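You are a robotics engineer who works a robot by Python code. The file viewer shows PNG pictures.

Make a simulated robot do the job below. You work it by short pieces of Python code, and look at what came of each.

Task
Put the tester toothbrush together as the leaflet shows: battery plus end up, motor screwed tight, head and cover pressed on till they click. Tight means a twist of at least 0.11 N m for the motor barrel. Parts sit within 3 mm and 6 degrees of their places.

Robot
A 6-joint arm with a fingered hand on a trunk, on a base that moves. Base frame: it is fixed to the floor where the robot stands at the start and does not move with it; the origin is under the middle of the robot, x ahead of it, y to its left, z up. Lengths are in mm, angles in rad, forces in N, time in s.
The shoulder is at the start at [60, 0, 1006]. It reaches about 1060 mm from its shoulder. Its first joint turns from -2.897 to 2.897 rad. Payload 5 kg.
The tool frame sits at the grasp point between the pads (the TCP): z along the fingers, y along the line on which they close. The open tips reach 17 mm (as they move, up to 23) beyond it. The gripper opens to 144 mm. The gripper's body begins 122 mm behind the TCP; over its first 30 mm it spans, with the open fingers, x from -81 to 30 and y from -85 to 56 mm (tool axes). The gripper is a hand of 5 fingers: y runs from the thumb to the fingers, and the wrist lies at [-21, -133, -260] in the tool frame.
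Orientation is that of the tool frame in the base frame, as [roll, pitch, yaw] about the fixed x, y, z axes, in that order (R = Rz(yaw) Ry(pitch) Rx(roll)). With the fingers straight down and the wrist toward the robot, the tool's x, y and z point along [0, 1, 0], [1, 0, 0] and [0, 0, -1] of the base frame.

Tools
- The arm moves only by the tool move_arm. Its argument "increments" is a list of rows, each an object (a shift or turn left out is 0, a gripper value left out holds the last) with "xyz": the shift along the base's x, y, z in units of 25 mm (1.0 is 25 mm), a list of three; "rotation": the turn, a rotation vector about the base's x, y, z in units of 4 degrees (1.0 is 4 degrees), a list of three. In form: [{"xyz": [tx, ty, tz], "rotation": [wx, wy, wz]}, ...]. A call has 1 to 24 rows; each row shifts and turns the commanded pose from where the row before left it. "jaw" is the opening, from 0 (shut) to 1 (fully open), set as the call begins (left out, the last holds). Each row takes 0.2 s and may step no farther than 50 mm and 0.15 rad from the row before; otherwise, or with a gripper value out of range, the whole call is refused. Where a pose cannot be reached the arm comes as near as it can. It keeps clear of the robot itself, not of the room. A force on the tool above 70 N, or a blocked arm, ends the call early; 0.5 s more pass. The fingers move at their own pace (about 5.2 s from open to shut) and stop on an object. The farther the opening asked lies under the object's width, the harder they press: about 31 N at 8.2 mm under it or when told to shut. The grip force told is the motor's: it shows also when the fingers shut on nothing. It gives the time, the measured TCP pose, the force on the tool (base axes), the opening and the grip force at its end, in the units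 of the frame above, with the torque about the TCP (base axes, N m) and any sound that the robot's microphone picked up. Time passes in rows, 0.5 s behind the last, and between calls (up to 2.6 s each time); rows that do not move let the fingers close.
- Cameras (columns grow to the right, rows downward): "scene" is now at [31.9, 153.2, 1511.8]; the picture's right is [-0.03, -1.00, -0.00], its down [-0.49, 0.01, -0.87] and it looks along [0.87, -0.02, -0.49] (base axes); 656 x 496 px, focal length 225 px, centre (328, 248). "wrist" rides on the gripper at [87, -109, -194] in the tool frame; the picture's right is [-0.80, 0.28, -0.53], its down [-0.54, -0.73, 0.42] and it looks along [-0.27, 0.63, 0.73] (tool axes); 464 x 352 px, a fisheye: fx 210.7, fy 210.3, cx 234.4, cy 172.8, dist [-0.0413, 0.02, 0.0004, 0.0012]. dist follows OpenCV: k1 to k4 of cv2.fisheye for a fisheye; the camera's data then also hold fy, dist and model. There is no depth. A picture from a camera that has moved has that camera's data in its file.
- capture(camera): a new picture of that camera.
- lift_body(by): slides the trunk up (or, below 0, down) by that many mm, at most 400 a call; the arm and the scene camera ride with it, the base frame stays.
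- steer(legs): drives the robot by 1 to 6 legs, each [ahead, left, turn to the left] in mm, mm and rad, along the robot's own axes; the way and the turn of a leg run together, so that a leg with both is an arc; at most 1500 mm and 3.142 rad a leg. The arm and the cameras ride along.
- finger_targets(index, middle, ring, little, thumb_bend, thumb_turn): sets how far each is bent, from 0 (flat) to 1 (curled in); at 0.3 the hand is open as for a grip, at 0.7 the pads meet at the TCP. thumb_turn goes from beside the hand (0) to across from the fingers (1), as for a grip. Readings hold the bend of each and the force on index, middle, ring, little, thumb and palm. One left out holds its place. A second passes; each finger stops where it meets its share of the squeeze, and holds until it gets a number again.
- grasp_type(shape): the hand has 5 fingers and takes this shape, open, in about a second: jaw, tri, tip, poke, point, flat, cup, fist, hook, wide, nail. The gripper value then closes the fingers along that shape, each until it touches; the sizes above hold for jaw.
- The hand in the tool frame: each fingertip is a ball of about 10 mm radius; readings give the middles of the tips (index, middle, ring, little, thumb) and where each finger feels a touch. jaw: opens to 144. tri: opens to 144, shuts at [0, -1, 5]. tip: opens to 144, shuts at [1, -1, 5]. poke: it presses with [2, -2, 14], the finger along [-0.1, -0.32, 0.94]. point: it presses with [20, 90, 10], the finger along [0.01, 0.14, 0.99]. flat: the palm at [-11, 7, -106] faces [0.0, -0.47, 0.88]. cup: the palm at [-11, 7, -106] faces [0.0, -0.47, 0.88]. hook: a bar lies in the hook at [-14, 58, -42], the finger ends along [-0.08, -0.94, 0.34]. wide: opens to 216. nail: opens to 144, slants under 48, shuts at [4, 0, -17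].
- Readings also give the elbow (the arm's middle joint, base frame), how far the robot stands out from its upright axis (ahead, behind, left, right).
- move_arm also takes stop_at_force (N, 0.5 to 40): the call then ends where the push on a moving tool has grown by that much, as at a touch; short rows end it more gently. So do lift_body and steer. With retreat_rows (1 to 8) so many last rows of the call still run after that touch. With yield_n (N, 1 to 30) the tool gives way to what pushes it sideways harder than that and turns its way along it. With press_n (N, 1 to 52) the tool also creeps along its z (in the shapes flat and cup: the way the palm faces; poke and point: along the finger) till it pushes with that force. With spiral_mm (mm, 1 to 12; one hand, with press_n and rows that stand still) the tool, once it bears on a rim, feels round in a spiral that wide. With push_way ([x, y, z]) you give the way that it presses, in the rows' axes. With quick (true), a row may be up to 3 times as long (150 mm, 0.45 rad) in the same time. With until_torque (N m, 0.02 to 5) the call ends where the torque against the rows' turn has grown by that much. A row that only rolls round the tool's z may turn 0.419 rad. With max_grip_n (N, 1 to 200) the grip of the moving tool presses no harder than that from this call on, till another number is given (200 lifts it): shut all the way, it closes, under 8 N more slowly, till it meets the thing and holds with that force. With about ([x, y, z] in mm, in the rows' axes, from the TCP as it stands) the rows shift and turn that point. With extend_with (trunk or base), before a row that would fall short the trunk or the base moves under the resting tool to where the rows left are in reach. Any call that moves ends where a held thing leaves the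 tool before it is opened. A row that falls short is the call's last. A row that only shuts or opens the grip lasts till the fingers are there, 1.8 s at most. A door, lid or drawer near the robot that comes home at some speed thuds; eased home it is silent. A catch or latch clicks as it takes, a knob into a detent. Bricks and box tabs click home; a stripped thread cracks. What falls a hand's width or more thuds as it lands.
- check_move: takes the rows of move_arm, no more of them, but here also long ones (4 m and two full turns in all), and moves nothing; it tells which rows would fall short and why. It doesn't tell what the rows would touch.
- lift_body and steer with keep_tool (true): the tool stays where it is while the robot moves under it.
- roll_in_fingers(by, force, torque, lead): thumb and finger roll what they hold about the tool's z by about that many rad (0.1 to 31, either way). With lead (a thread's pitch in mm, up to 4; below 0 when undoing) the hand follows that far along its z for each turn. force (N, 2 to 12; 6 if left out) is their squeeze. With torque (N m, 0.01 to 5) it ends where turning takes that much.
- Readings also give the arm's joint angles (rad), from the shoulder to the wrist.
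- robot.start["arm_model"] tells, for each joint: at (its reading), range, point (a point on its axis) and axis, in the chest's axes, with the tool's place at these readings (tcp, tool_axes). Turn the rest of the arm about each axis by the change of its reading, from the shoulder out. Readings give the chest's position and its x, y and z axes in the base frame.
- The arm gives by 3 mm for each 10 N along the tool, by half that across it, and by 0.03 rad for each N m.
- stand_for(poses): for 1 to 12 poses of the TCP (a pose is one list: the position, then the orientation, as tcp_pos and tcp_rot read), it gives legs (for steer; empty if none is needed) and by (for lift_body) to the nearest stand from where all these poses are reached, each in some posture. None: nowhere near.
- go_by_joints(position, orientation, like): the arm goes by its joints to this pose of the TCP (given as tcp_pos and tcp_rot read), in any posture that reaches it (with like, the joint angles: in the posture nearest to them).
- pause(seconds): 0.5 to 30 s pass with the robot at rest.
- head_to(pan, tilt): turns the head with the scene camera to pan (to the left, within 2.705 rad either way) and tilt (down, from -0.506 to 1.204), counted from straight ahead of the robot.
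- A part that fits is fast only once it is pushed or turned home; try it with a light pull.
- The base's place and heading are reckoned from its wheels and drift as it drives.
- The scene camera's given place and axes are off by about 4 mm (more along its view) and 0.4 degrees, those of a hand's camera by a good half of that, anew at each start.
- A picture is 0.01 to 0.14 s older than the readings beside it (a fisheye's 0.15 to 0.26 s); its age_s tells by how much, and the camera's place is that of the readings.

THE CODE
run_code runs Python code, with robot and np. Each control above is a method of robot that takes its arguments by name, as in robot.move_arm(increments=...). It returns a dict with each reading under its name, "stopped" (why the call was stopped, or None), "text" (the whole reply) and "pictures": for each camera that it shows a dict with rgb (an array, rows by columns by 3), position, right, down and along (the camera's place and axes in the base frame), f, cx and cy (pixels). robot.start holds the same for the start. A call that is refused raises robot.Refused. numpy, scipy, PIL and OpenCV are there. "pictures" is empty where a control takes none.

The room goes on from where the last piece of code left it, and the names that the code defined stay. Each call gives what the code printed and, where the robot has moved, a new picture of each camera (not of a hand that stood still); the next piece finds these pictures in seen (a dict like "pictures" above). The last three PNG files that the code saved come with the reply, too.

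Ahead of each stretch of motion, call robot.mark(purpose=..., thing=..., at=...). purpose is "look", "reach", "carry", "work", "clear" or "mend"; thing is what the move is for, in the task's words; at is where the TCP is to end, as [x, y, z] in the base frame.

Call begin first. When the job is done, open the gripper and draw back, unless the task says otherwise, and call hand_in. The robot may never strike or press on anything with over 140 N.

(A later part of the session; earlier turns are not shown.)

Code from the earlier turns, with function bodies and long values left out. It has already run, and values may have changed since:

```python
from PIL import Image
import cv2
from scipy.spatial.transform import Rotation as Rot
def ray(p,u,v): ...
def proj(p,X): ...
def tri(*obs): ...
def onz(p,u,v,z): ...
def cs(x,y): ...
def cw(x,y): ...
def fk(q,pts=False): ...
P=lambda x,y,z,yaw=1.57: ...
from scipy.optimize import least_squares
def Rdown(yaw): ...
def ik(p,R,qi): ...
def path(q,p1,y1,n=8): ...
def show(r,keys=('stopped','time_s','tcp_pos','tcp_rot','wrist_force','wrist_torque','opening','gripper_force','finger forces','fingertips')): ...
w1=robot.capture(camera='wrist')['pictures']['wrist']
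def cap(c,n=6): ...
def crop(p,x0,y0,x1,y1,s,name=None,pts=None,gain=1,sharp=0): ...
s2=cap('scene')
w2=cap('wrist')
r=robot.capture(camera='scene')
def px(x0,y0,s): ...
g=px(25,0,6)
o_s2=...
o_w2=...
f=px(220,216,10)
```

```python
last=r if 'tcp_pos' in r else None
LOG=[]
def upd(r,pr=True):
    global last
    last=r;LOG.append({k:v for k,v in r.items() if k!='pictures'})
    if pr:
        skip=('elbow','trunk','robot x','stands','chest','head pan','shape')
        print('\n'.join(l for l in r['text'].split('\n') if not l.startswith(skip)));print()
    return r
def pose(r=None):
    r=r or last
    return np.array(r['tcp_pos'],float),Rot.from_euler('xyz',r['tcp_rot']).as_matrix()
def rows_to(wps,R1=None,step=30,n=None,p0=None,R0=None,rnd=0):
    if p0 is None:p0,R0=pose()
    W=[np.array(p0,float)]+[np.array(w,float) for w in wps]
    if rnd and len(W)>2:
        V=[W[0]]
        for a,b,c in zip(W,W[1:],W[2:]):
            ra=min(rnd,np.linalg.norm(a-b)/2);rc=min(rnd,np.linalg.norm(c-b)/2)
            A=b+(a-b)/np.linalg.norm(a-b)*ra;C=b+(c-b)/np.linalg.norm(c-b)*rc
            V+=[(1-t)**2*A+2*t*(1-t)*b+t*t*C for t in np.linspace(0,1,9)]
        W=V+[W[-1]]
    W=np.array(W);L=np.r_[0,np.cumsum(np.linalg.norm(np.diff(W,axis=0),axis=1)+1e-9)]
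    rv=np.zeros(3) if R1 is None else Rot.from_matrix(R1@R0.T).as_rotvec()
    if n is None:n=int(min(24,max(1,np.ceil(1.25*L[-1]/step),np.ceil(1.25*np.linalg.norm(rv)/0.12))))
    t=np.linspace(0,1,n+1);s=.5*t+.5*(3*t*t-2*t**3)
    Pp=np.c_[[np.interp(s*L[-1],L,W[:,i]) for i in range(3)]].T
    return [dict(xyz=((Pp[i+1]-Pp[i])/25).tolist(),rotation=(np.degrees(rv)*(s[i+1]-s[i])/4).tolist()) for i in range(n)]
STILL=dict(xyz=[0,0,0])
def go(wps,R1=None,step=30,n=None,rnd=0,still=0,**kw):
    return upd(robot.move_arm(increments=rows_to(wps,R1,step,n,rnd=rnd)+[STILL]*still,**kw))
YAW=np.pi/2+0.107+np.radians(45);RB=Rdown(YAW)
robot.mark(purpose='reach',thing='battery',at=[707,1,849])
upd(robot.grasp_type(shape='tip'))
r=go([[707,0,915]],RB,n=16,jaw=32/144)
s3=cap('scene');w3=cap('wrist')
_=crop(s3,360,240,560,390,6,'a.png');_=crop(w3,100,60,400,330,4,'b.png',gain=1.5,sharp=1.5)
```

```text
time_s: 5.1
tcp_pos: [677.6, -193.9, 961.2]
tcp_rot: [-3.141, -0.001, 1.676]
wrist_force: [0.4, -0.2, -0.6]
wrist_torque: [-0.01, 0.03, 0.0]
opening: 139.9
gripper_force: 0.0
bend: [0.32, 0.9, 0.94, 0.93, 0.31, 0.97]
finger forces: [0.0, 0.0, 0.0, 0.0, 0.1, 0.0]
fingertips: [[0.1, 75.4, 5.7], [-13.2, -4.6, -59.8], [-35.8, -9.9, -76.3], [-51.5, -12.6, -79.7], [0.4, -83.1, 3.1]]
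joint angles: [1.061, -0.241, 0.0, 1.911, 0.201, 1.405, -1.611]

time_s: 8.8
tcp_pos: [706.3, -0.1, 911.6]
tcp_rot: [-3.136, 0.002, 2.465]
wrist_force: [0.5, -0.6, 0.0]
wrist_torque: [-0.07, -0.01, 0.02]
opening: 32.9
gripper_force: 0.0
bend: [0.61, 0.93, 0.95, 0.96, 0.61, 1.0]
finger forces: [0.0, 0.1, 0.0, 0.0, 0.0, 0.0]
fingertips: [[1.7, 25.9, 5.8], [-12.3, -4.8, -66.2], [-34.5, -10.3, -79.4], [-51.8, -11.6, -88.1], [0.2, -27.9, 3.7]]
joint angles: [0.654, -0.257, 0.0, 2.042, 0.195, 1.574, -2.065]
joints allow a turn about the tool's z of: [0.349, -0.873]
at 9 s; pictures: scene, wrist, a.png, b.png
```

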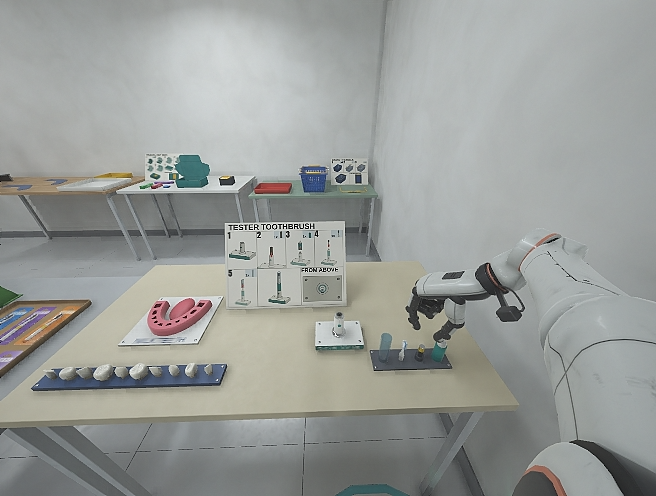

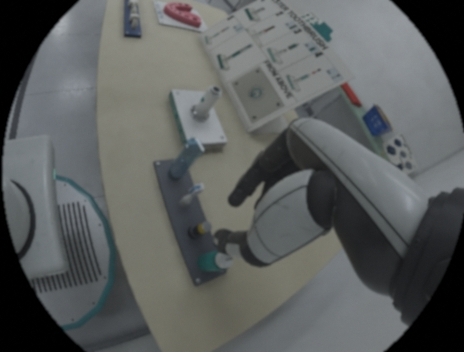

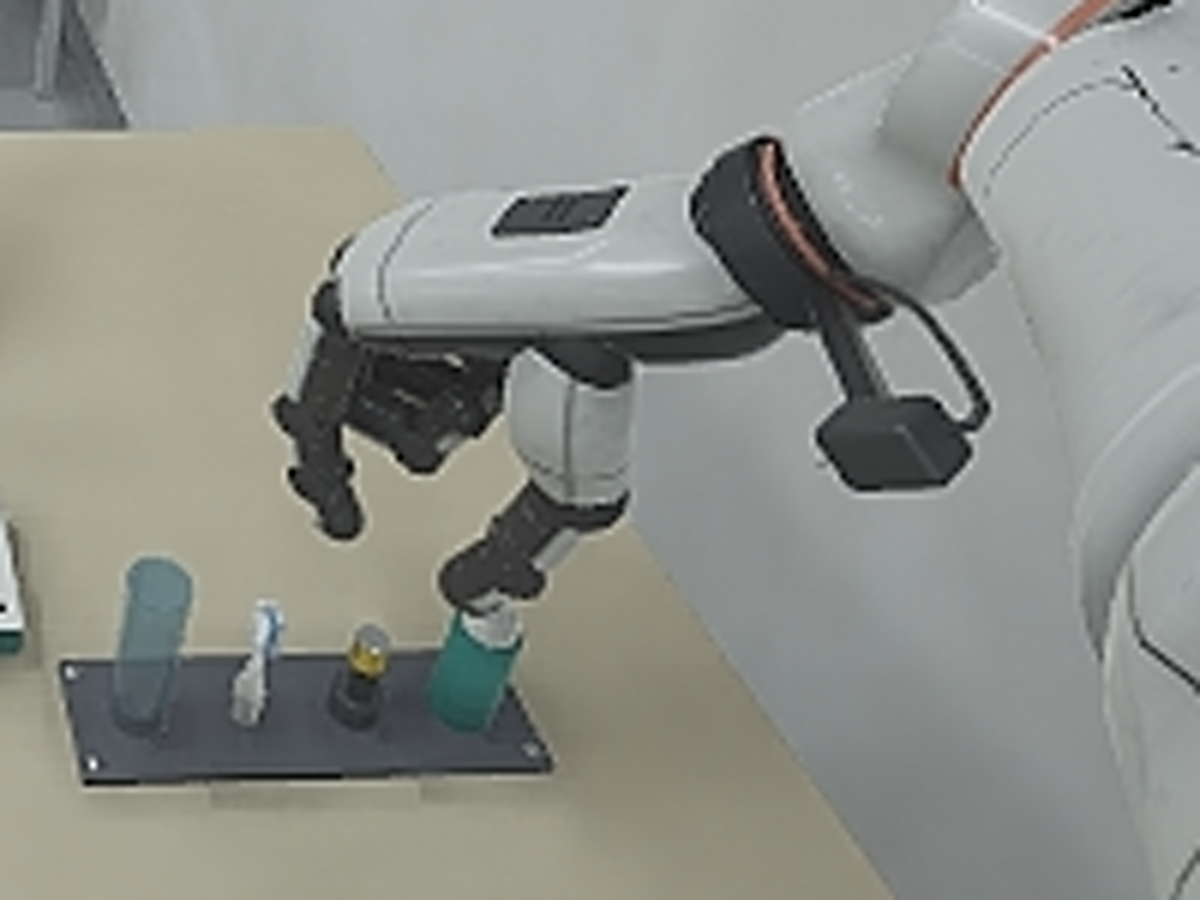

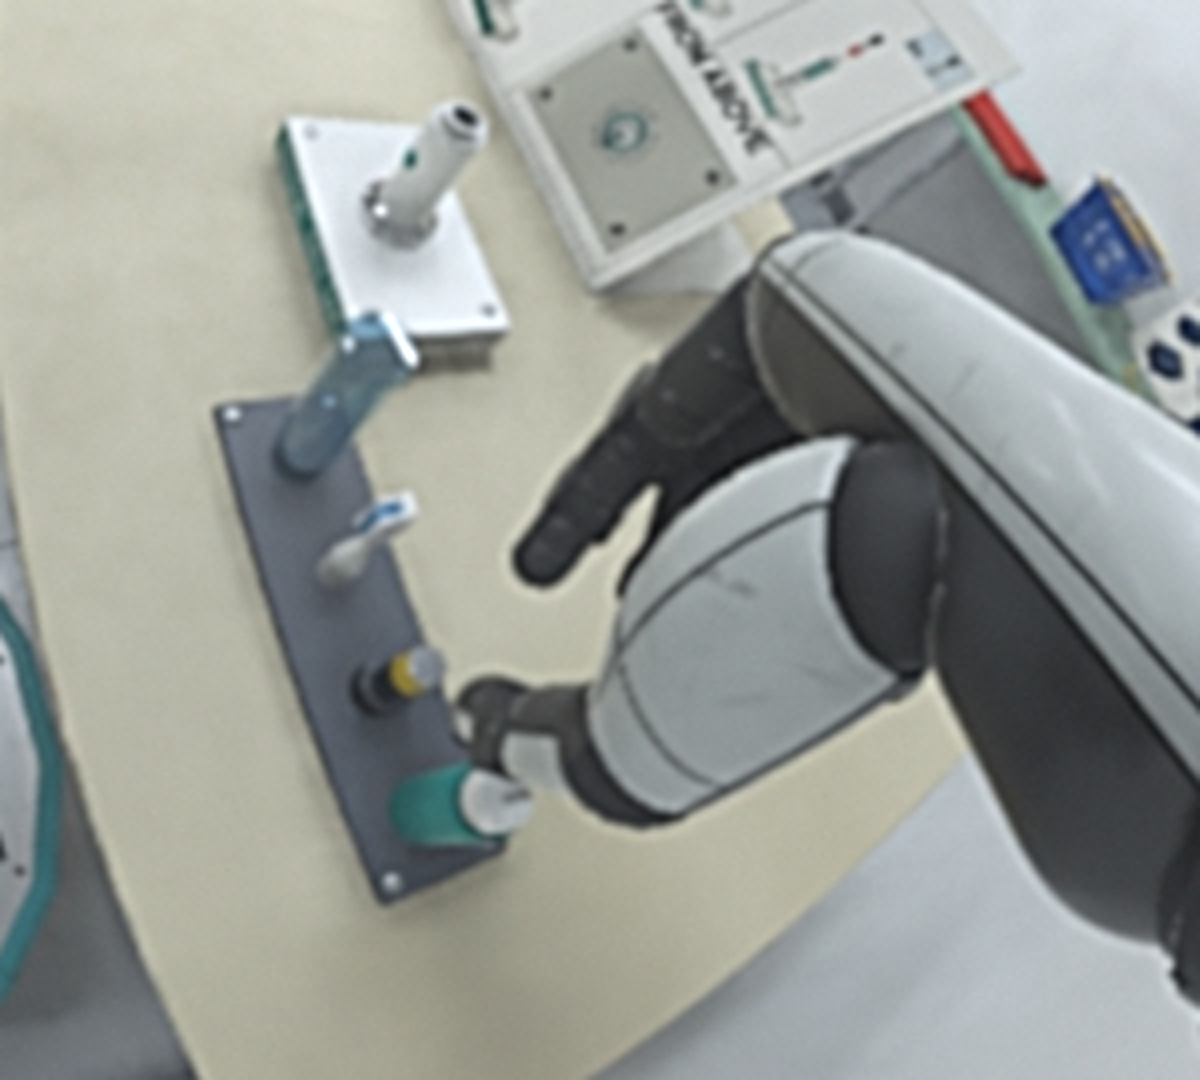

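```python
def blob(p,uv,sign,sg=1.0):
    a=p.get('f32',p['rgb']).astype(np.float32).mean(2);u,v=uv
    x0,y0=int(round(u)),int(round(v));h=3
    Y,X=np.mgrid[y0-h:y0+h+1,x0-h:x0+h+1];A=a[y0-h:y0+h+1,x0-h:x0+h+1]
    W=np.exp(-((X-u)**2+(Y-v)**2)/(2*2.0**2))
    def f(x): return ((x[2]*np.exp(-((X-x[0])**2+(Y-x[1])**2)/(2*x[6]**2))+x[3]+x[4]*(X-u)+x[5]*(Y-v)-A)*W).ravel()
    r=least_squares(f,[u,v,sign*50,A.mean(),0,0,sg])
    return tuple(r.x[:2]) if np.hypot(r.x[0]-u,r.x[1]-v)<.8 else uv
g=px(100,60,4)
o_w3={k:g(*v) for k,v in dict(SFL=(311,133),SBR=(488,310),hole=(463,117),button=(411,159),RFL=(232,413),RFR=(391,881),bat=(425,665),shaft=(527,795),L1=(630,44),L2=(713,177),L3=(545,93),L4=(617,229)).items()}
g=px(25,30,6)
o_w1={k:g(*v) for k,v in dict(SFL=(140,502),SBR=(396,537),SFR=(298,633),hole=(255,403),button=(237,471),RFL=(250,815),RFR=(617,1087),RBR=(672,998),bat=(502,894),L1=(393,139),L2=(542,230),L3=(341,250),L4=(482,346)).items()}
for p,o in ((w1,o_w1),(w2,o_w2),(w3,o_w3),(s2,o_s2)):
    for k in o:
        if k[0] in 'SL' or k=='button':o[k]=blob(p,o[k],-1)
        elif k[0]=='R':o[k]=blob(p,o[k],1)
VIEWS=[(w1,o_w1),(w2,o_w2),(w3,o_w3),(s2,o_s2)]
CAL=np.zeros(12)
def corr(p,cal=None,e=None):
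    cal=CAL if cal is None else cal
    c=cal[:6] if p.get('model')=='fisheye' else cal[6:]
    if e is not None:c=c+e
    M=np.c_[p['right'],p['down'],p['along']];q=dict(p)
    q['position']=p['position']+M@c[:3];M2=M@Rot.from_rotvec(np.radians(c[3:])).as_matrix()
    q['right'],q['down'],q['along']=M2.T
    return q
FIX=[]
def ba(pr=True):
    global CAL,PTS
    names=sorted({k for _,o in VIEWS for k in o});X0=[]
    for k in names:
        ob=[(p,*o[k]) for p,o in VIEWS if k in o]
        X0.append(tri(*ob)[0] if len(ob)>1 else onz(*ob[0],818 if k[0]=='S' else 802))
    n=len(names);m=len(VIEWS)
    def res(x,det=False):
        cal=x[:12];E=x[12:12+6*m].reshape(m,6);X=dict(zip(names,x[12+6*m:].reshape(n,3)))
        R=[cal/np.array([2.3]*3+[.23]*3+[4,4,6]+[.4]*3),(E/np.array([.35]*3+[.06]*3)).ravel()]
        for (p,o),e in zip(VIEWS,E):
            q=corr(p,cal,e);d=np.atleast_2d(proj(q,[X[k] for k in o]))-np.array(list(o.values()))
            sg=np.array([.2 if k[0] in 'SLR' else .25 if k in('hole','button') else 1.0 if k in('cover','head') else .45 for k in o])*(1 if 'model' in p else 1.3)
            R.append((d/sg[:,None]).ravel())
            if det:print({k:tuple(np.round(v,1).tolist()) for k,v in zip(o,d)})
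        for p,Xf,uv,sg in FIX:
            d=proj(corr(p,cal),Xf)-uv;R.append(d/sg)
            if det:print('fix',d)
        for c in 'SR':
            z=np.array([X[k][2] for k in names if k[0]==c]);R.append((z-z.mean())/.15)
            R.append((X[c+'FL']+X[c+'BR']-X[c+'FR']-X[c+'BL'])[:2]/.1)
            a=X[c+'FL']-X[c+'FR'];b=X[c+'BR']-X[c+'FR'];R.append([a@b/np.linalg.norm(a)/.1])
        R.append([(X['L1'][2]-X['L2'][2])/.3,(X['L3'][2]-X['L4'][2])/.3])
        R.append(((X['SFL']+X['SBR'])/2-X['hole'])[:2]/.3)
        return np.concatenate(R)
    r=least_squares(res,np.r_[CAL,np.zeros(6*m),np.ravel(X0)],loss='soft_l1',f_scale=2)
    CAL=r.x[:12];PTS=dict(zip(names,r.x[12+6*m:].reshape(n,3)))
    sd=np.sqrt(np.diag(np.linalg.pinv(r.jac.T@r.jac)))
    if pr:
        res(r.x,True);print('cal',CAL,sd[:12],r.cost)
        for k,s in zip(names,sd[12+6*m:].reshape(n,3)):print(k,PTS[k].round(1),s.round(1))
ba()
def tips(r=None):
    r=r or last;p,R=pose(r);return p+np.array(r['fingertips'])@R.T
def ring(c,r,n=40,R=np.eye(3)):
    t=np.linspace(0,2*np.pi,n,endpoint=False);return np.array(c)+r*np.c_[np.cos(t),np.sin(t),0*t]@R.T
def ball(p,c,r):
    d=c-p['position'];d/=np.linalg.norm(d);a=np.cross(d,[0,0,1.]);a/=np.linalg.norm(a);return ring(c,r,40,np.c_[a,np.cross(d,a),d])
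T=tips();r3=last
_=crop(corr(s3),400,300,470,370,14,'a.png',pts=np.r_[ball(s3,T[0],9),ball(s3,T[4],10),T[[0,4]],ring(PTS['bat'],7)])
_=crop(corr(w3),170,170,270,285,10,'b.png',gain=1.6,sharp=1.5,pts=np.r_[ball(w3,T[0],9),ball(w3,T[4],10),T[[0,4]],ring(PTS['bat'],7)])
```

```text
{'SFL': (-0.1, -0.1), 'SBR': (0.1, -0.1), 'SFR': (-0.0, 0.1), 'hole': (0.0, 0.0), 'button': (0.0, -0.1), 'RFL': (-0.2, -0.2), 'RFR': (0.1, 0.1), 'RBR': (0.3, -0.2), 'bat': (0.1, -0.1), 'L1': (-0.0, 0.2), 'L2': (-0.1, -0.0), 'L3': (-0.0, 0.0), 'L4': (-0.1, -0.0)}
{'SFL': (0.1, -0.2), 'SBR': (-0.0, 0.1), 'RFL': (-0.0, -0.0), 'RFR': (0.0, -0.0), 'RBR': (0.1, 0.1), 'hole': (-0.1, 0.1), 'button': (0.0, 0.2), 'cover': (-0.2, 0.4), 'head': (-0.1, 0.1), 'bat': (-0.3, 0.3), 'shaft': (-0.0, 0.1), 'L1': (-0.0, 0.0), 'L2': (0.0, -0.1), 'L3': (-0.0, -0.1), 'L4': (-0.0, -0.0)}
{'SFL': (-0.2, -0.1), 'SBR': (-0.1, 0.0), 'hole': (0.7, 0.1), 'button': (-0.0, -0.0), 'RFL': (-0.0, 0.0), 'RFR': (-0.2, -0.1), 'bat': (0.3, -0.1), 'shaft': (0.1, -0.1), 'L1': (0.0, 0.1), 'L2': (0.0, 0.0), 'L3': (0.1, 0.0), 'L4': (0.2, 0.1)}
{'SBL': (0.3, 0.2), 'SBR': (-0.1, -0.0), 'SFL': (0.0, 0.1), 'SFR': (-0.4, -0.3), 'RBL': (0.5, 0.5), 'RFL': (0.1, -0.3), 'RFR': (-0.2, 0.1), 'hole': (0.1, 0.1), 'button': (0.0, -0.3), 'cover': (-0.2, -1.1), 'head': (-0.1, -0.3), 'bat': (0.1, 0.2), 'shaft': (0.2, 0.2), 'L1': (-0.3, -0.4), 'L2': (0.2, -0.2), 'L3': (-0.0, 0.1), 'L4': (-0.1, 0.3)}
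cal [ 1.424  2.465 -0.961  0.121 -0.111  0.098  4.203  1.155  2.067 -0.006 -0.054  0.159] [1.474 1.502 1.871 0.171 0.135 0.169 3.278 2.917 2.621 0.223 0.256 0.199] 25.843656057191513
L1 [926.6 348.8 886.6] [3.4 3.2 3.2]
L2 [940.4 234.1 886.5] [3.2 2.7 3.2]
L3 [893.  343.6 831.1] [3.2 3.2 3.4]
L4 [906.3 228.8 831.1] [3.  2.6 3.4]
RBL [714.8 126.1 803.7] [1.9 1.8 3.2]
RBR [735.7 -69.2 803.6] [1.9 1.3 3.2]
RFL [669.7 121.2 803.6] [1.6 1.7 3.2]
RFR [690.6 -74.  803.7] [1.6 1.2 3.2]
SBL [789.1 283.8 820.8] [2.4 2.6 3.2]
SBR [801.8 168.5 820.8] [2.3 2.1 3.2]
SFL [723.1 276.5 820.7] [2.1 2.5 3.2]
SFR [735.8 161.3 820.7] [2.  1.9 3.2]
bat [704.6  -0.7 854.3] [2.  1.5 3.6]
button [749.4 222.1 863.4] [2.2 2.3 3.1]
cover [695.3  99.3 896.3] [3.  3.2 4.7]
head [700.9  49.5 878.4] [3.1 2.8 5.1]
hole [762.3 222.7 894.8] [2.2 2.2 2.9]
shaft [710.5 -51.1 883.9] [2.2 1.3 3.5]
at 9 s; pictures: a.png, b.png
```

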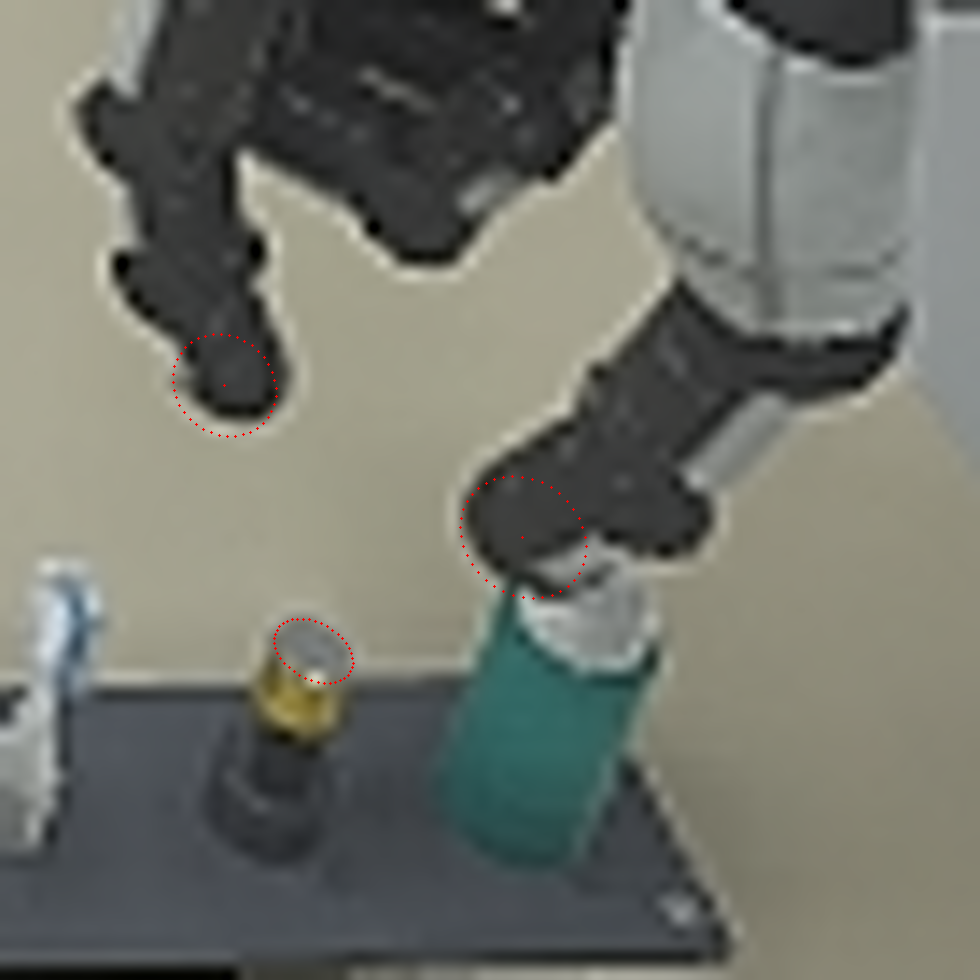

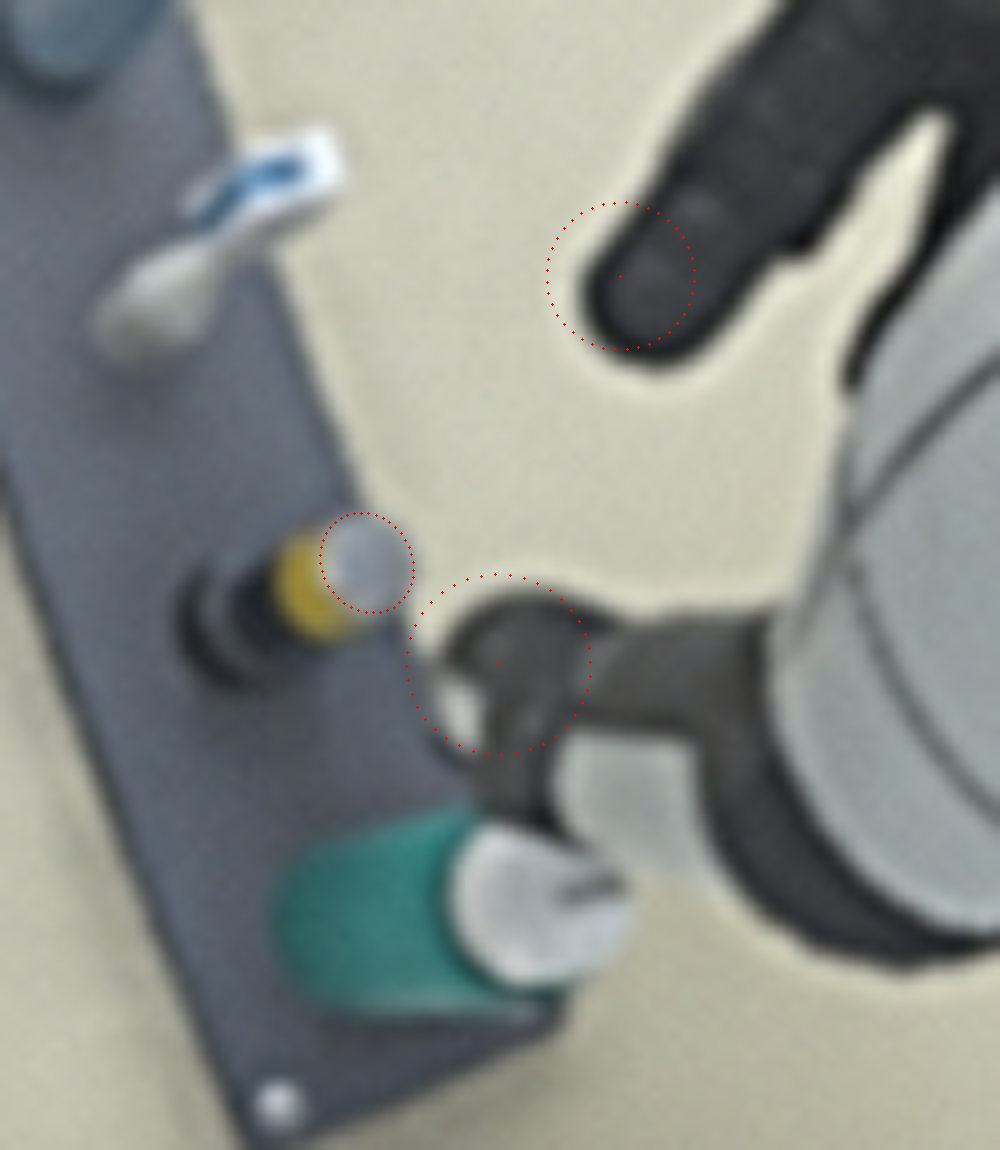

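```python
g=px(170,170,10);f=px(400,300,14)
FIX=[(w3,T[0],np.array(g(650,301)),.9),(w3,T[4],np.array(g(520,676)),.9),(s3,T[0],np.array(f(236,375)),.5),(s3,T[4],np.array(f(523,533)),.5)]
ba()
print(T)
print(tri((corr(w3),*g(650,301)),(corr(s3),*f(236,375))),tri((corr(w3),*g(520,676)),(corr(s3),*f(523,533))))
print(s2['position'],s3['position'],s2['along'],s3['along'],last['chest position'],last['chest axes'])
print(fk(np.array(last['joint angles']))[0]@np.array(last['chest axes'])+last['chest position'])
```

```text
{'SFL': (-0.1, -0.0), 'SBR': (0.2, -0.1), 'SFR': (0.0, 0.2), 'hole': (0.0, 0.1), 'button': (0.0, -0.0), 'RFL': (-0.2, -0.2), 'RFR': (0.1, 0.1), 'RBR': (0.2, -0.2), 'bat': (0.1, -0.1), 'L1': (-0.0, 0.2), 'L2': (-0.2, -0.0), 'L3': (-0.0, 0.0), 'L4': (-0.1, -0.0)}
{'SFL': (0.1, -0.2), 'SBR': (-0.0, 0.1), 'RFL': (-0.0, -0.0), 'RFR': (0.0, 0.0), 'RBR': (0.1, 0.1), 'hole': (-0.2, 0.1), 'button': (-0.0, 0.2), 'cover': (-0.2, 0.4), 'head': (-0.1, 0.1), 'bat': (-0.3, 0.3), 'shaft': (-0.0, 0.2), 'L1': (-0.0, 0.0), 'L2': (0.0, -0.1), 'L3': (-0.0, -0.1), 'L4': (-0.0, -0.0)}
{'SFL': (-0.2, -0.1), 'SBR': (-0.1, 0.0), 'hole': (0.7, 0.1), 'button': (-0.0, -0.1), 'RFL': (0.0, 0.0), 'RFR': (-0.1, -0.1), 'bat': (0.3, -0.1), 'shaft': (0.1, -0.2), 'L1': (0.0, 0.1), 'L2': (0.0, 0.0), 'L3': (0.1, 0.0), 'L4': (0.1, 0.1)}
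{'SBL': (0.3, 0.2), 'SBR': (-0.1, -0.0), 'SFL': (0.0, 0.1), 'SFR': (-0.4, -0.3), 'RBL': (0.5, 0.5), 'RFL': (0.1, -0.3), 'RFR': (-0.3, 0.0), 'hole': (0.1, 0.1), 'button': (0.0, -0.2), 'cover': (-0.2, -1.1), 'head': (-0.1, -0.3), 'bat': (0.1, 0.2), 'shaft': (0.2, 0.2), 'L1': (-0.3, -0.4), 'L2': (0.2, -0.2), 'L3': (-0.0, 0.1), 'L4': (-0.1, 0.3)}
fix [-1.104 -1.407]
fix [-0.319  0.081]
fix [-0.326  0.202]
fix [ 0.514 -0.181]
cal [-0.309  1.512 -0.258  0.195 -0.259 -0.118  4.239  2.055  2.168 -0.116 -0.233  0.01 ] [0.756 0.999 1.368 0.169 0.11  0.144 3.019 2.635 2.503 0.219 0.25  0.189] 30.55863119463703
L1 [923.1 350.7 885.7] [2.9 2.4 2.4]
L2 [937.5 236.4 885.6] [2.7 1.8 2.4]
L3 [889.6 345.3 830.4] [2.7 2.4 2.6]
L4 [903.5 230.9 830.4] [2.6 1.8 2.6]
RBL [712.8 127.6 803.5] [1.6 1.1 2.3]
RBR [734.5 -67.  803.5] [1.4 0.8 2.3]
RFL [667.9 122.5 803.5] [1.4 1.1 2.2]
RFR [689.6 -72.  803.5] [1.2 0.7 2.3]
SBL [786.3 285.3 820.2] [2.1 1.8 2.3]
SBR [799.5 170.4 820.2] [1.9 1.3 2.3]
SFL [720.5 277.8 820.2] [1.8 1.7 2.3]
SFR [733.7 162.8 820.2] [1.7 1.2 2.3]
bat [703.3   1.2 854. ] [1.7 0.9 2.9]
button [747.  223.6 862.7] [1.8 1.6 2.2]
cover [693.8 100.8 895.8] [2.8 2.8 4.1]
head [699.5  51.2 878. ] [2.9 2.5 4.6]
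hole [759.9 224.3 894.2] [1.8 1.5 2. ]
shaft [709.4 -49.  883.6] [1.8 0.8 2.8]
[[721.18   21.126 905.652]
 [713.014 -11.172 977.85 ]
 [726.905 -29.287 991.125]
 [739.597 -41.084 999.867]
 [688.668 -21.749 908.056]]
(array([723.243,  19.554, 904.232]), [0.0, 0.0]) (array([690.552, -21.651, 905.281]), [0.2, 0.2])
[ 290.9  218.6 1377.2] [ 291.   219.1 1377.1] [ 0.869  0.071 -0.49 ] [ 0.869  0.071 -0.49 ] [275.5, 62.6, 871.7] [[0.9943, 0.1064, -0.0002], [-0.1064, 0.9943, -0.0001], [0.0002, 0.0001, 1.0]]
[706.953  -0.461 914.371]
at 9 s; pictures: none, as the robot has not moved
```

```python
r=go([[704.8,1.4,851.5]],RB,step=14)
s4=cap('scene');w4=cap('wrist');T=tips();r4=last
_=crop(corr(s4),390,315,460,385,14,'a.png',pts=np.r_[ball(s4,T[0],8),ball(s4,T[4],10),T[[0,4]],ring(PTS['bat'],7)])
_=crop(corr(w4),170,160,270,275,10,'b.png',gain=1.6,sharp=1.5,pts=np.r_[ball(w4,T[0],8),ball(w4,T[4],10),T[[0,4]],ring(PTS['bat'],7)])
_=crop(corr(w4),130,30,330,320,4,'c.png',gain=1.5,sharp=1.5,pts=np.array(list(PTS.values())))
```

```text
time_s: 10.5
tcp_pos: [704.0, 0.9, 855.2]
tcp_rot: [3.138, -0.007, 2.463]
wrist_force: [-0.5, 0.1, 0.3]
wrist_torque: [0.01, -0.01, -0.01]
opening: 36.4
gripper_force: 0.1
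bend: [0.62, 0.93, 0.95, 0.96, 0.61, 1.0]
finger forces: [0.1, 0.0, 0.0, 0.0, 0.0, 0.1]
fingertips: [[6.1, 24.9, 5.1], [-16.9, -4.6, -66.4], [-34.5, -10.3, -79.4], [-51.8, -11.6, -88.1], [0.2, -27.9, 3.7]]
joint angles: [0.661, -0.227, 0.0, 2.164, 0.284, 1.438, -2.114]
joints allow a turn about the tool's z of: [0.349, -0.873]
at 10 s; pictures: scene, wrist, a.png, b.png, c.png
```

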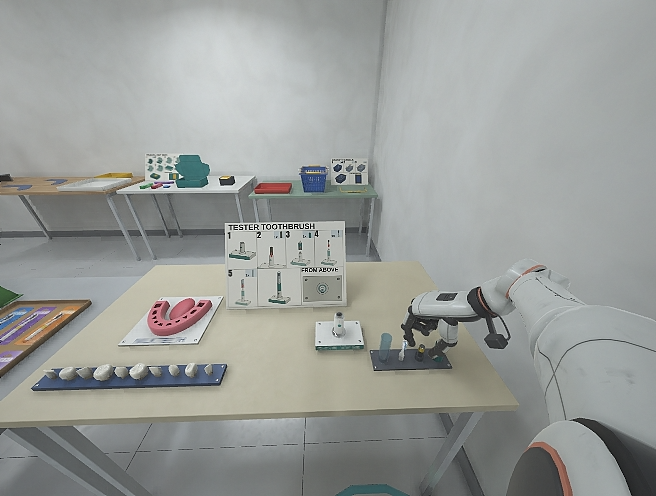

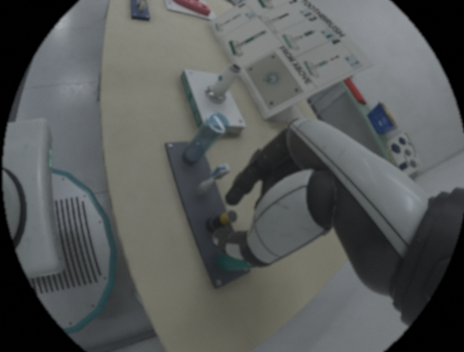

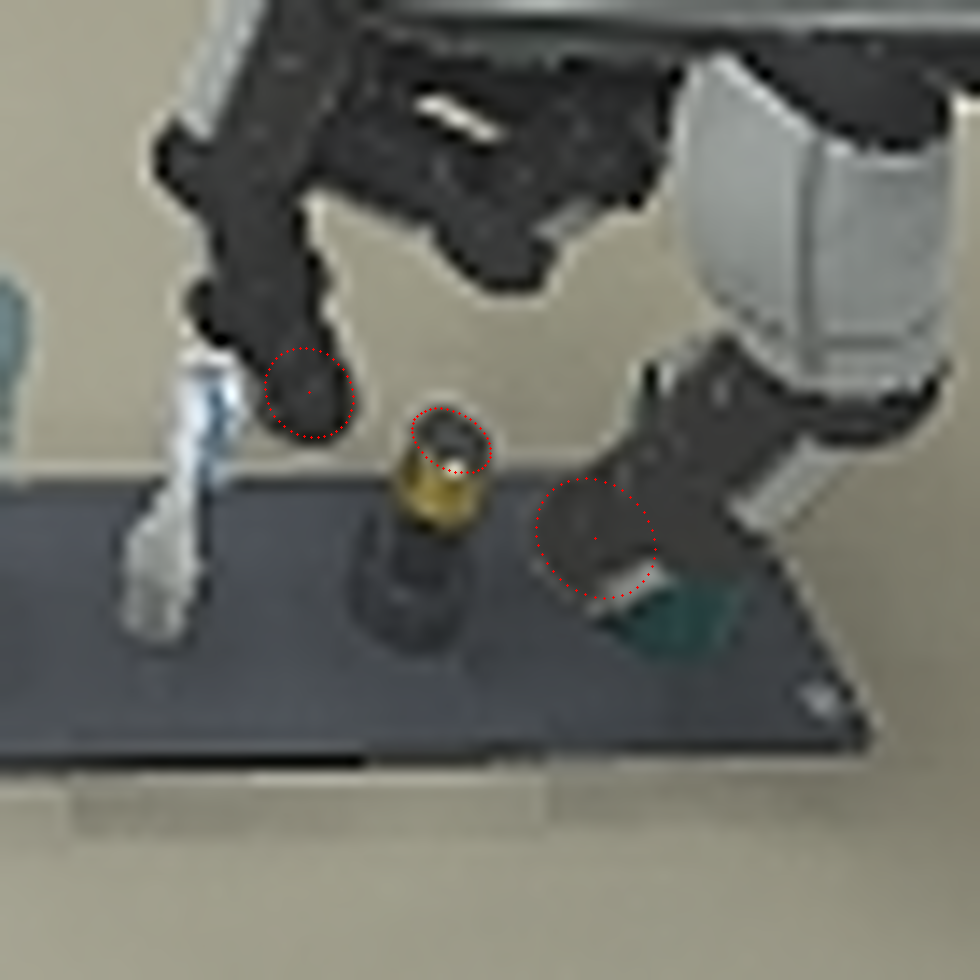

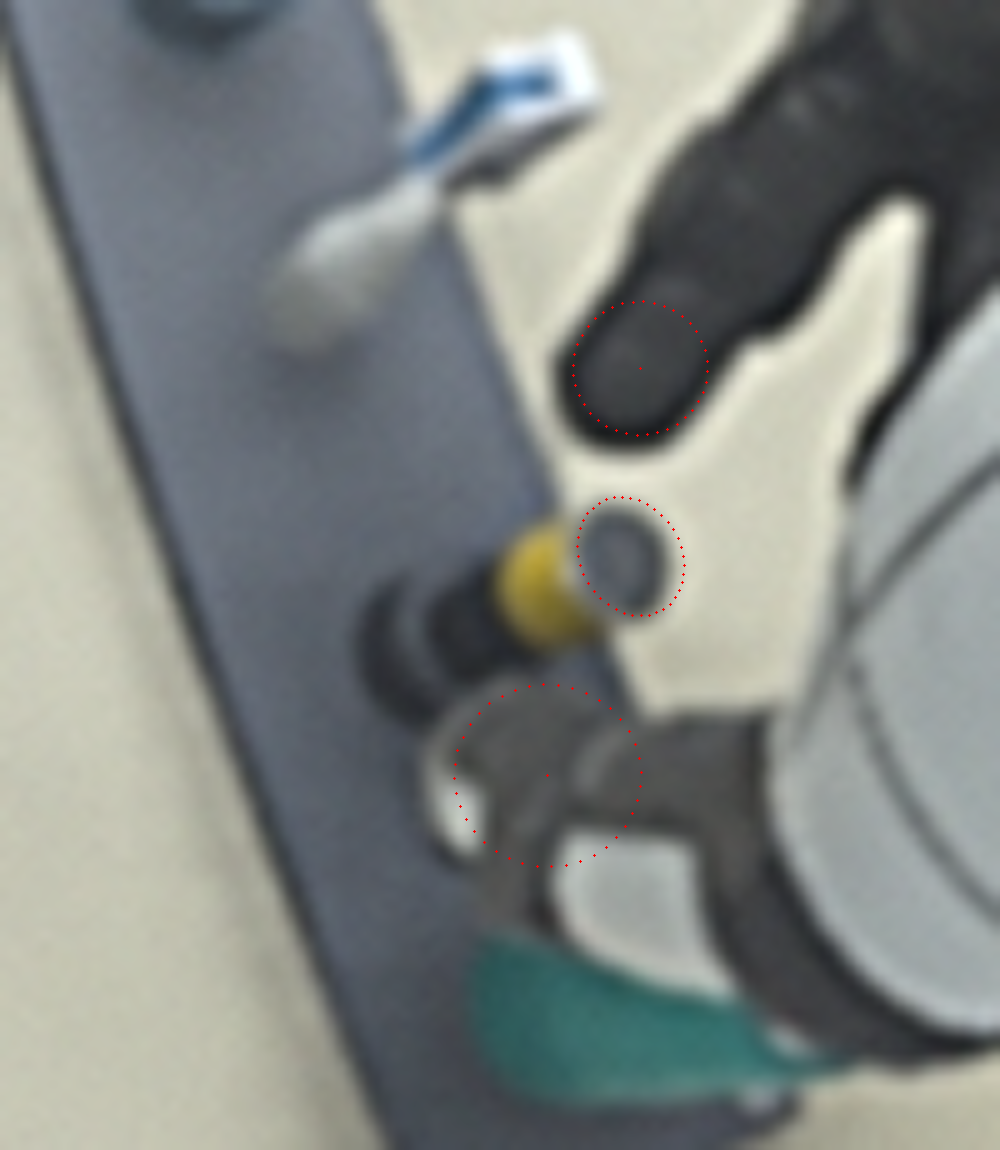

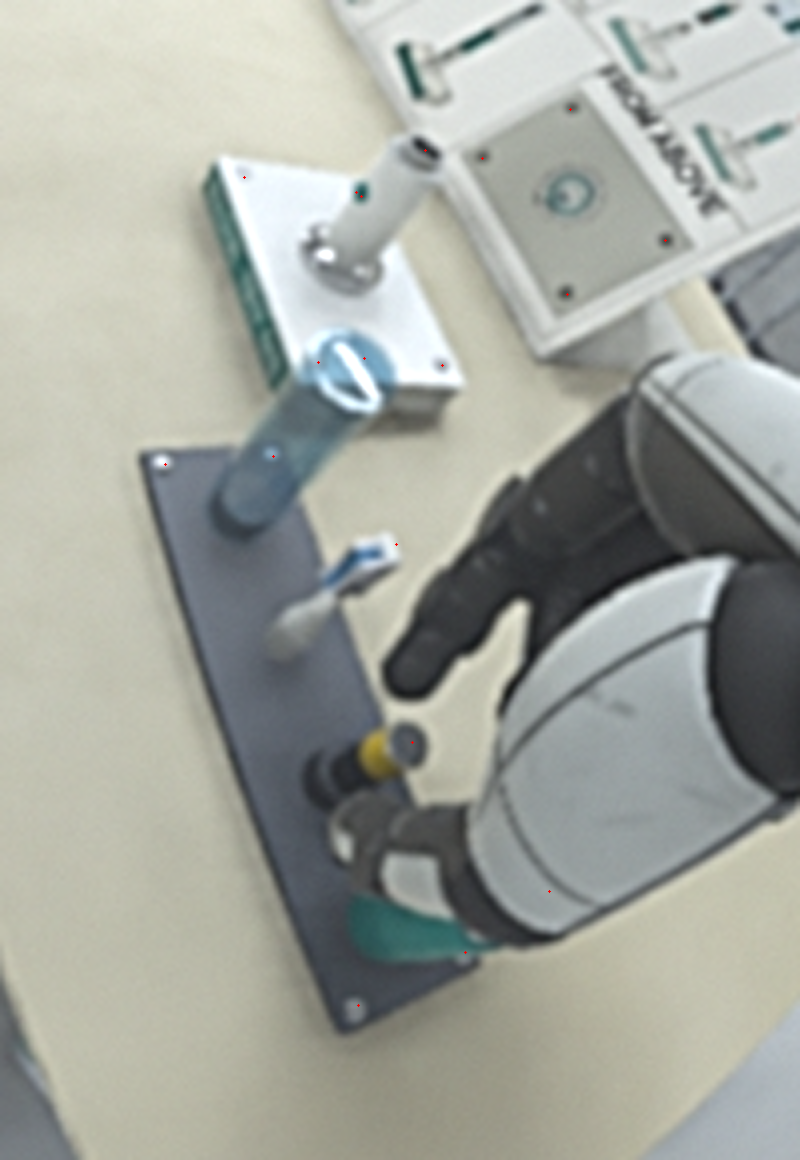

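```python
def auto(p,names,man={}):
    o={};q=corr(p)
    for k in names:
        uv=tuple(proj(q,PTS[k]));sg=1 if k[0]=='R' else -1
        a=p['f32'].mean(2);d=sg*(cv2.GaussianBlur(a,(0,0),.9)-cv2.GaussianBlur(a,(0,0),2))
        x,y=int(round(uv[0])),int(round(uv[1]));iy,ix=np.unravel_index(np.argmax(d[y-1:y+2,x-1:x+2]),(3,3))
        o[k]=blob(p,(x-1+ix,y-1+iy),sg)
    o.update(man);return o
g=px(170,160,10);f=px(390,315,14);h=px(130,30,4)
o_w4=auto(w4,['SBR','RFL','RFR','button','L1','L2','L3','L4'],dict(bat=g(622,563),hole=h(423,149),cover=h(355,369)))
VIEWS.append((w4,o_w4))
FIX=[(w4,T[0],np.array(g(629,381)),.7),(w4,T[4],np.array(g(520,772)),.8),(s4,T[0],np.array(f(309,394)),.4),(s4,T[4],np.array(f(596,540)),.5)]
ba()
p,R=pose();print('bat in tool',(PTS['bat']-p)@R)
for a,b in (((629,381),(309,394)),((520,772),(596,540)),((622,563),(450,437))):
    print((tri((corr(w4),*g(*a)),(corr(s4),*f(*b)))[0]-p)@R)
```

```text
{'SFL': (-0.1, -0.1), 'SBR': (0.2, -0.1), 'SFR': (0.0, 0.2), 'hole': (0.0, 0.1), 'button': (-0.0, -0.1), 'RFL': (-0.3, -0.3), 'RFR': (0.1, 0.1), 'RBR': (0.2, -0.2), 'bat': (0.2, -0.1), 'L1': (0.0, 0.2), 'L2': (-0.1, 0.0), 'L3': (-0.0, 0.1), 'L4': (-0.1, -0.0)}
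{'SFL': (0.1, -0.2), 'SBR': (0.0, 0.1), 'RFL': (-0.1, -0.1), 'RFR': (0.0, 0.0), 'RBR': (0.1, 0.1), 'hole': (-0.2, 0.2), 'button': (-0.1, 0.0), 'cover': (0.2, 1.9), 'head': (-0.1, 0.1), 'bat': (-0.2, 0.4), 'shaft': (-0.0, 0.1), 'L1': (0.0, 0.0), 'L2': (0.0, -0.1), 'L3': (-0.0, -0.1), 'L4': (-0.1, -0.0)}
{'SFL': (-0.2, -0.1), 'SBR': (-0.1, 0.1), 'hole': (0.5, 0.2), 'button': (0.0, -0.2), 'RFL': (-0.1, -0.0), 'RFR': (-0.2, 0.0), 'bat': (0.2, 0.2), 'shaft': (0.1, -0.1), 'L1': (0.1, -0.0), 'L2': (0.1, 0.0), 'L3': (0.1, -0.1), 'L4': (0.1, 0.0)}
{'SBL': (0.2, 0.2), 'SBR': (-0.1, -0.0), 'SFL': (-0.0, 0.1), 'SFR': (-0.4, -0.2), 'RBL': (0.4, 0.5), 'RFL': (0.0, -0.3), 'RFR': (-0.2, -0.0), 'hole': (0.1, 0.1), 'button': (0.2, -0.4), 'cover': (-0.4, -0.4), 'head': (-0.1, -0.4), 'bat': (0.1, 0.1), 'shaft': (0.1, 0.0), 'L1': (-0.2, -0.4), 'L2': (0.2, -0.2), 'L3': (-0.0, 0.1), 'L4': (-0.1, 0.4)}
{'SBR': (-0.1, -0.2), 'RFL': (0.1, 0.2), 'RFR': (0.1, -0.1), 'button': (-0.1, 0.2), 'L1': (-0.2, 0.1), 'L2': (-0.0, -0.1), 'L3': (-0.0, 0.1), 'L4': (0.2, 0.1), 'bat': (0.0, -0.3), 'hole': (0.1, -0.1), 'cover': (0.4, -0.7)}
fix [-0.537 -1.079]
fix [0.913 0.461]
fix [-0.04   0.145]
fix [-0.087  0.062]
cal [ 2.103  0.695 -0.911  0.09  -0.366 -0.119  3.229  1.143  2.081 -0.099 -0.127  0.065] [0.67  0.902 1.252 0.152 0.099 0.134 2.859 2.65  2.264 0.209 0.231 0.178] 39.42041877326818
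L1 [923.8 349.9 887.2] [2.6 2.1 2. ]
L2 [937.9 235.4 887.1] [2.4 1.6 2. ]
L3 [890.1 344.8 831.8] [2.4 2.  2.1]
L4 [903.7 230.3 831.7] [2.2 1.6 2.1]
RBL [713.3 127.6 804.6] [1.4 0.9 1.9]
RBR [734.9 -67.7 804.6] [1.2 0.7 1.9]
RFL [668.3 122.5 804.5] [1.2 0.9 1.9]
RFR [689.9 -72.7 804.6] [1.  0.6 1.9]
SBL [787.2 285.1 821.4] [1.8 1.5 1.9]
SBR [800.1 169.9 821.4] [1.6 1.1 1.9]
SFL [721.2 277.7 821.4] [1.6 1.5 1.9]
SFR [734.2 162.4 821.4] [1.5 1.1 1.9]
bat [704.1   0.6 854.6] [1.5 0.8 2.4]
button [747.4 222.9 864.9] [1.6 1.4 1.9]
cover [695.2 100.6 893. ] [2.6 2.6 3.5]
head [700.3  50.9 878.9] [2.8 2.5 4.5]
hole [760.5 224.  895.3] [1.6 1.3 1.7]
shaft [710.5 -49.6 884.1] [1.7 0.7 2.6]
bat in tool [-0.288 -0.2    0.634]
[ 4.138 25.36   6.924]
[  2.054 -28.491   1.582]
[-0.981  0.424  1.973]
at 10 s; pictures: none, as the robot has not moved
```

```python
p,R=pose()
r=go([p+[2.2,-1.2,-4.5]],RB,n=2,still=2,jaw=20/144)
s5=cap('scene');w5=cap('wrist');T=tips()
_=crop(corr(s5),390,315,460,385,10,'a.png',pts=np.r_[ball(s5,T[0],8),ball(s5,T[4],10),T[[0,4]],ring(PTS['bat'],7)])
_=crop(corr(w5),170,160,270,275,8,'b.png',gain=1.6,sharp=1.5,pts=np.r_[ball(w5,T[0],8),ball(w5,T[4],10),T[[0,4]],ring(PTS['bat'],7)])
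p,R=pose();print('bat in tool',(PTS['bat']-p)@R)
```

```text
time_s: 11.8
tcp_pos: [706.8, -0.1, 847.6]
tcp_rot: [3.138, 0.004, 2.463]
wrist_force: [-1.5, -2.0, 1.9]
mean force: [-0.69, -1.1, 0.02]
wrist_torque: [-0.04, 0.03, -0.02]
opening: 30.6
gripper_force: 20.9
bend: [0.7, 0.95, 0.97, 0.98, 0.65, 1.0]
finger forces: [4.7, 0.1, 0.0, 0.0, 6.8, 0.0]
fingertips: [[14.2, 14.2, 2.9], [-16.1, -6.1, -71.0], [-34.6, -9.6, -82.2], [-51.0, -12.7, -91.8], [-2.2, -11.5, 1.2]]
touch: [[9.5, 8.2, 1.8], -, -, -, [2.1, -3.4, 3.1]]
joint angles: [0.658, -0.223, 0.0, 2.171, 0.297, 1.41, -2.117]
joints allow a turn about the tool's z of: [0.349, -0.873]

bat in tool [ 2.496 -1.152 -6.978]
at 12 s; pictures: scene, wrist, a.png, b.png
```

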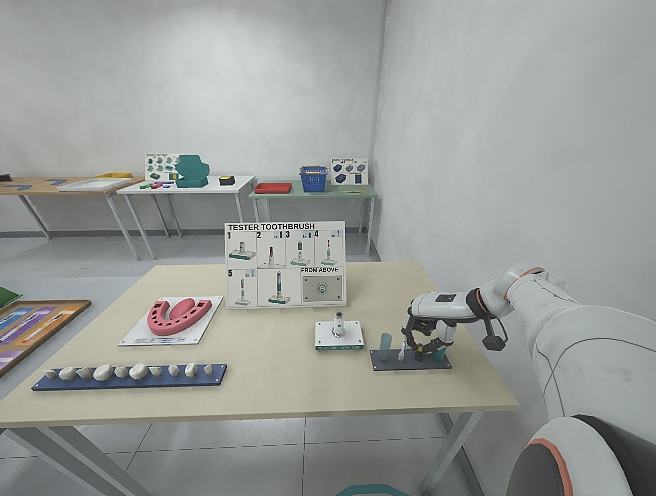

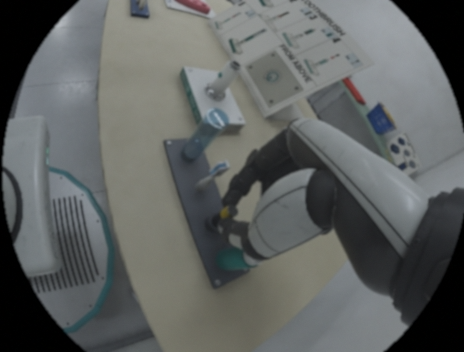

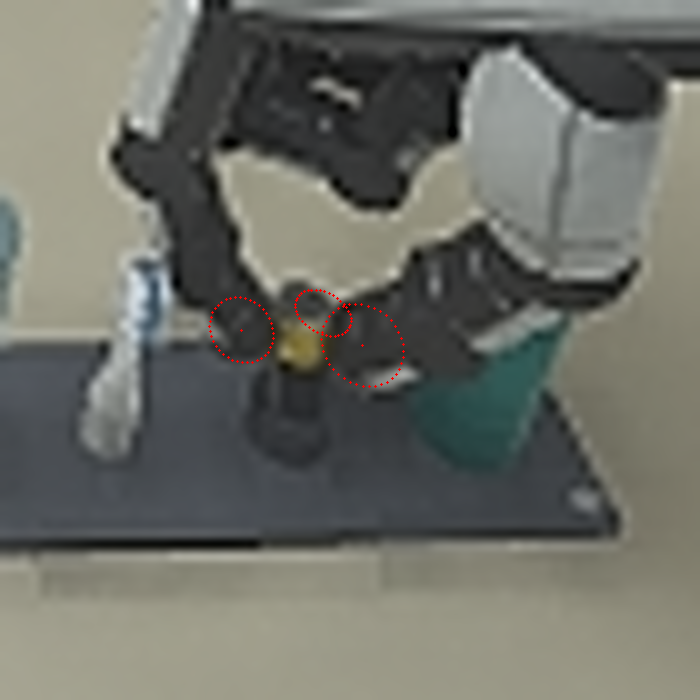

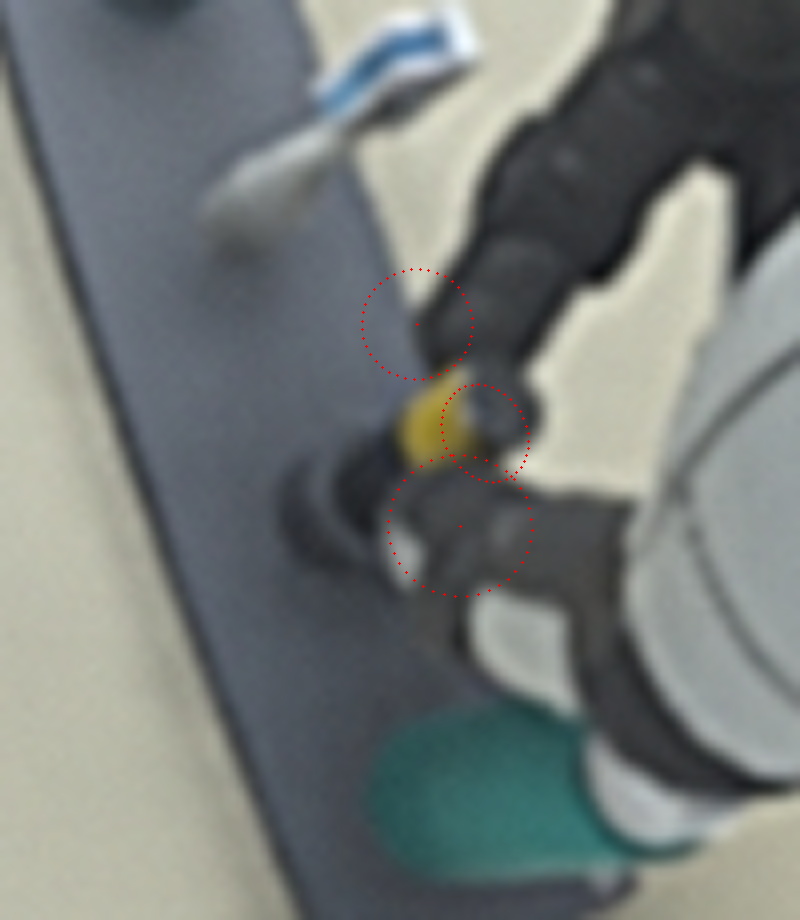

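```python
r=robot.capture(camera='scene');print({k:v for k,v in r.items() if k!='pictures'})
s5b=cap('scene');w5b=cap('wrist');print(s5b['age_s'],w5b['age_s'],w5['age_s'],w5b['position'],w5['position'])
_=crop(corr(s5b),390,315,460,385,12,'a.png',pts=np.r_[ball(s5,T[0],8),ball(s5,T[4],10),T[[0,4]],ring(PTS['bat'],7)],gain=1.4)
_=crop(corr(w5b),170,160,270,275,9,'b.png',gain=1.9,sharp=1.5,pts=np.r_[ball(w5,T[0],8),ball(w5,T[4],10),T[[0,4]],ring(PTS['bat'],7)])
```

```text
{'stopped': None, 'text': 'taken', 'taken': ''}
0.081 0.177 0.177 [ 570.9  -31.9 1040.9] [ 570.9  -31.9 1040.9]
at 12 s; pictures: a.png, b.png
```

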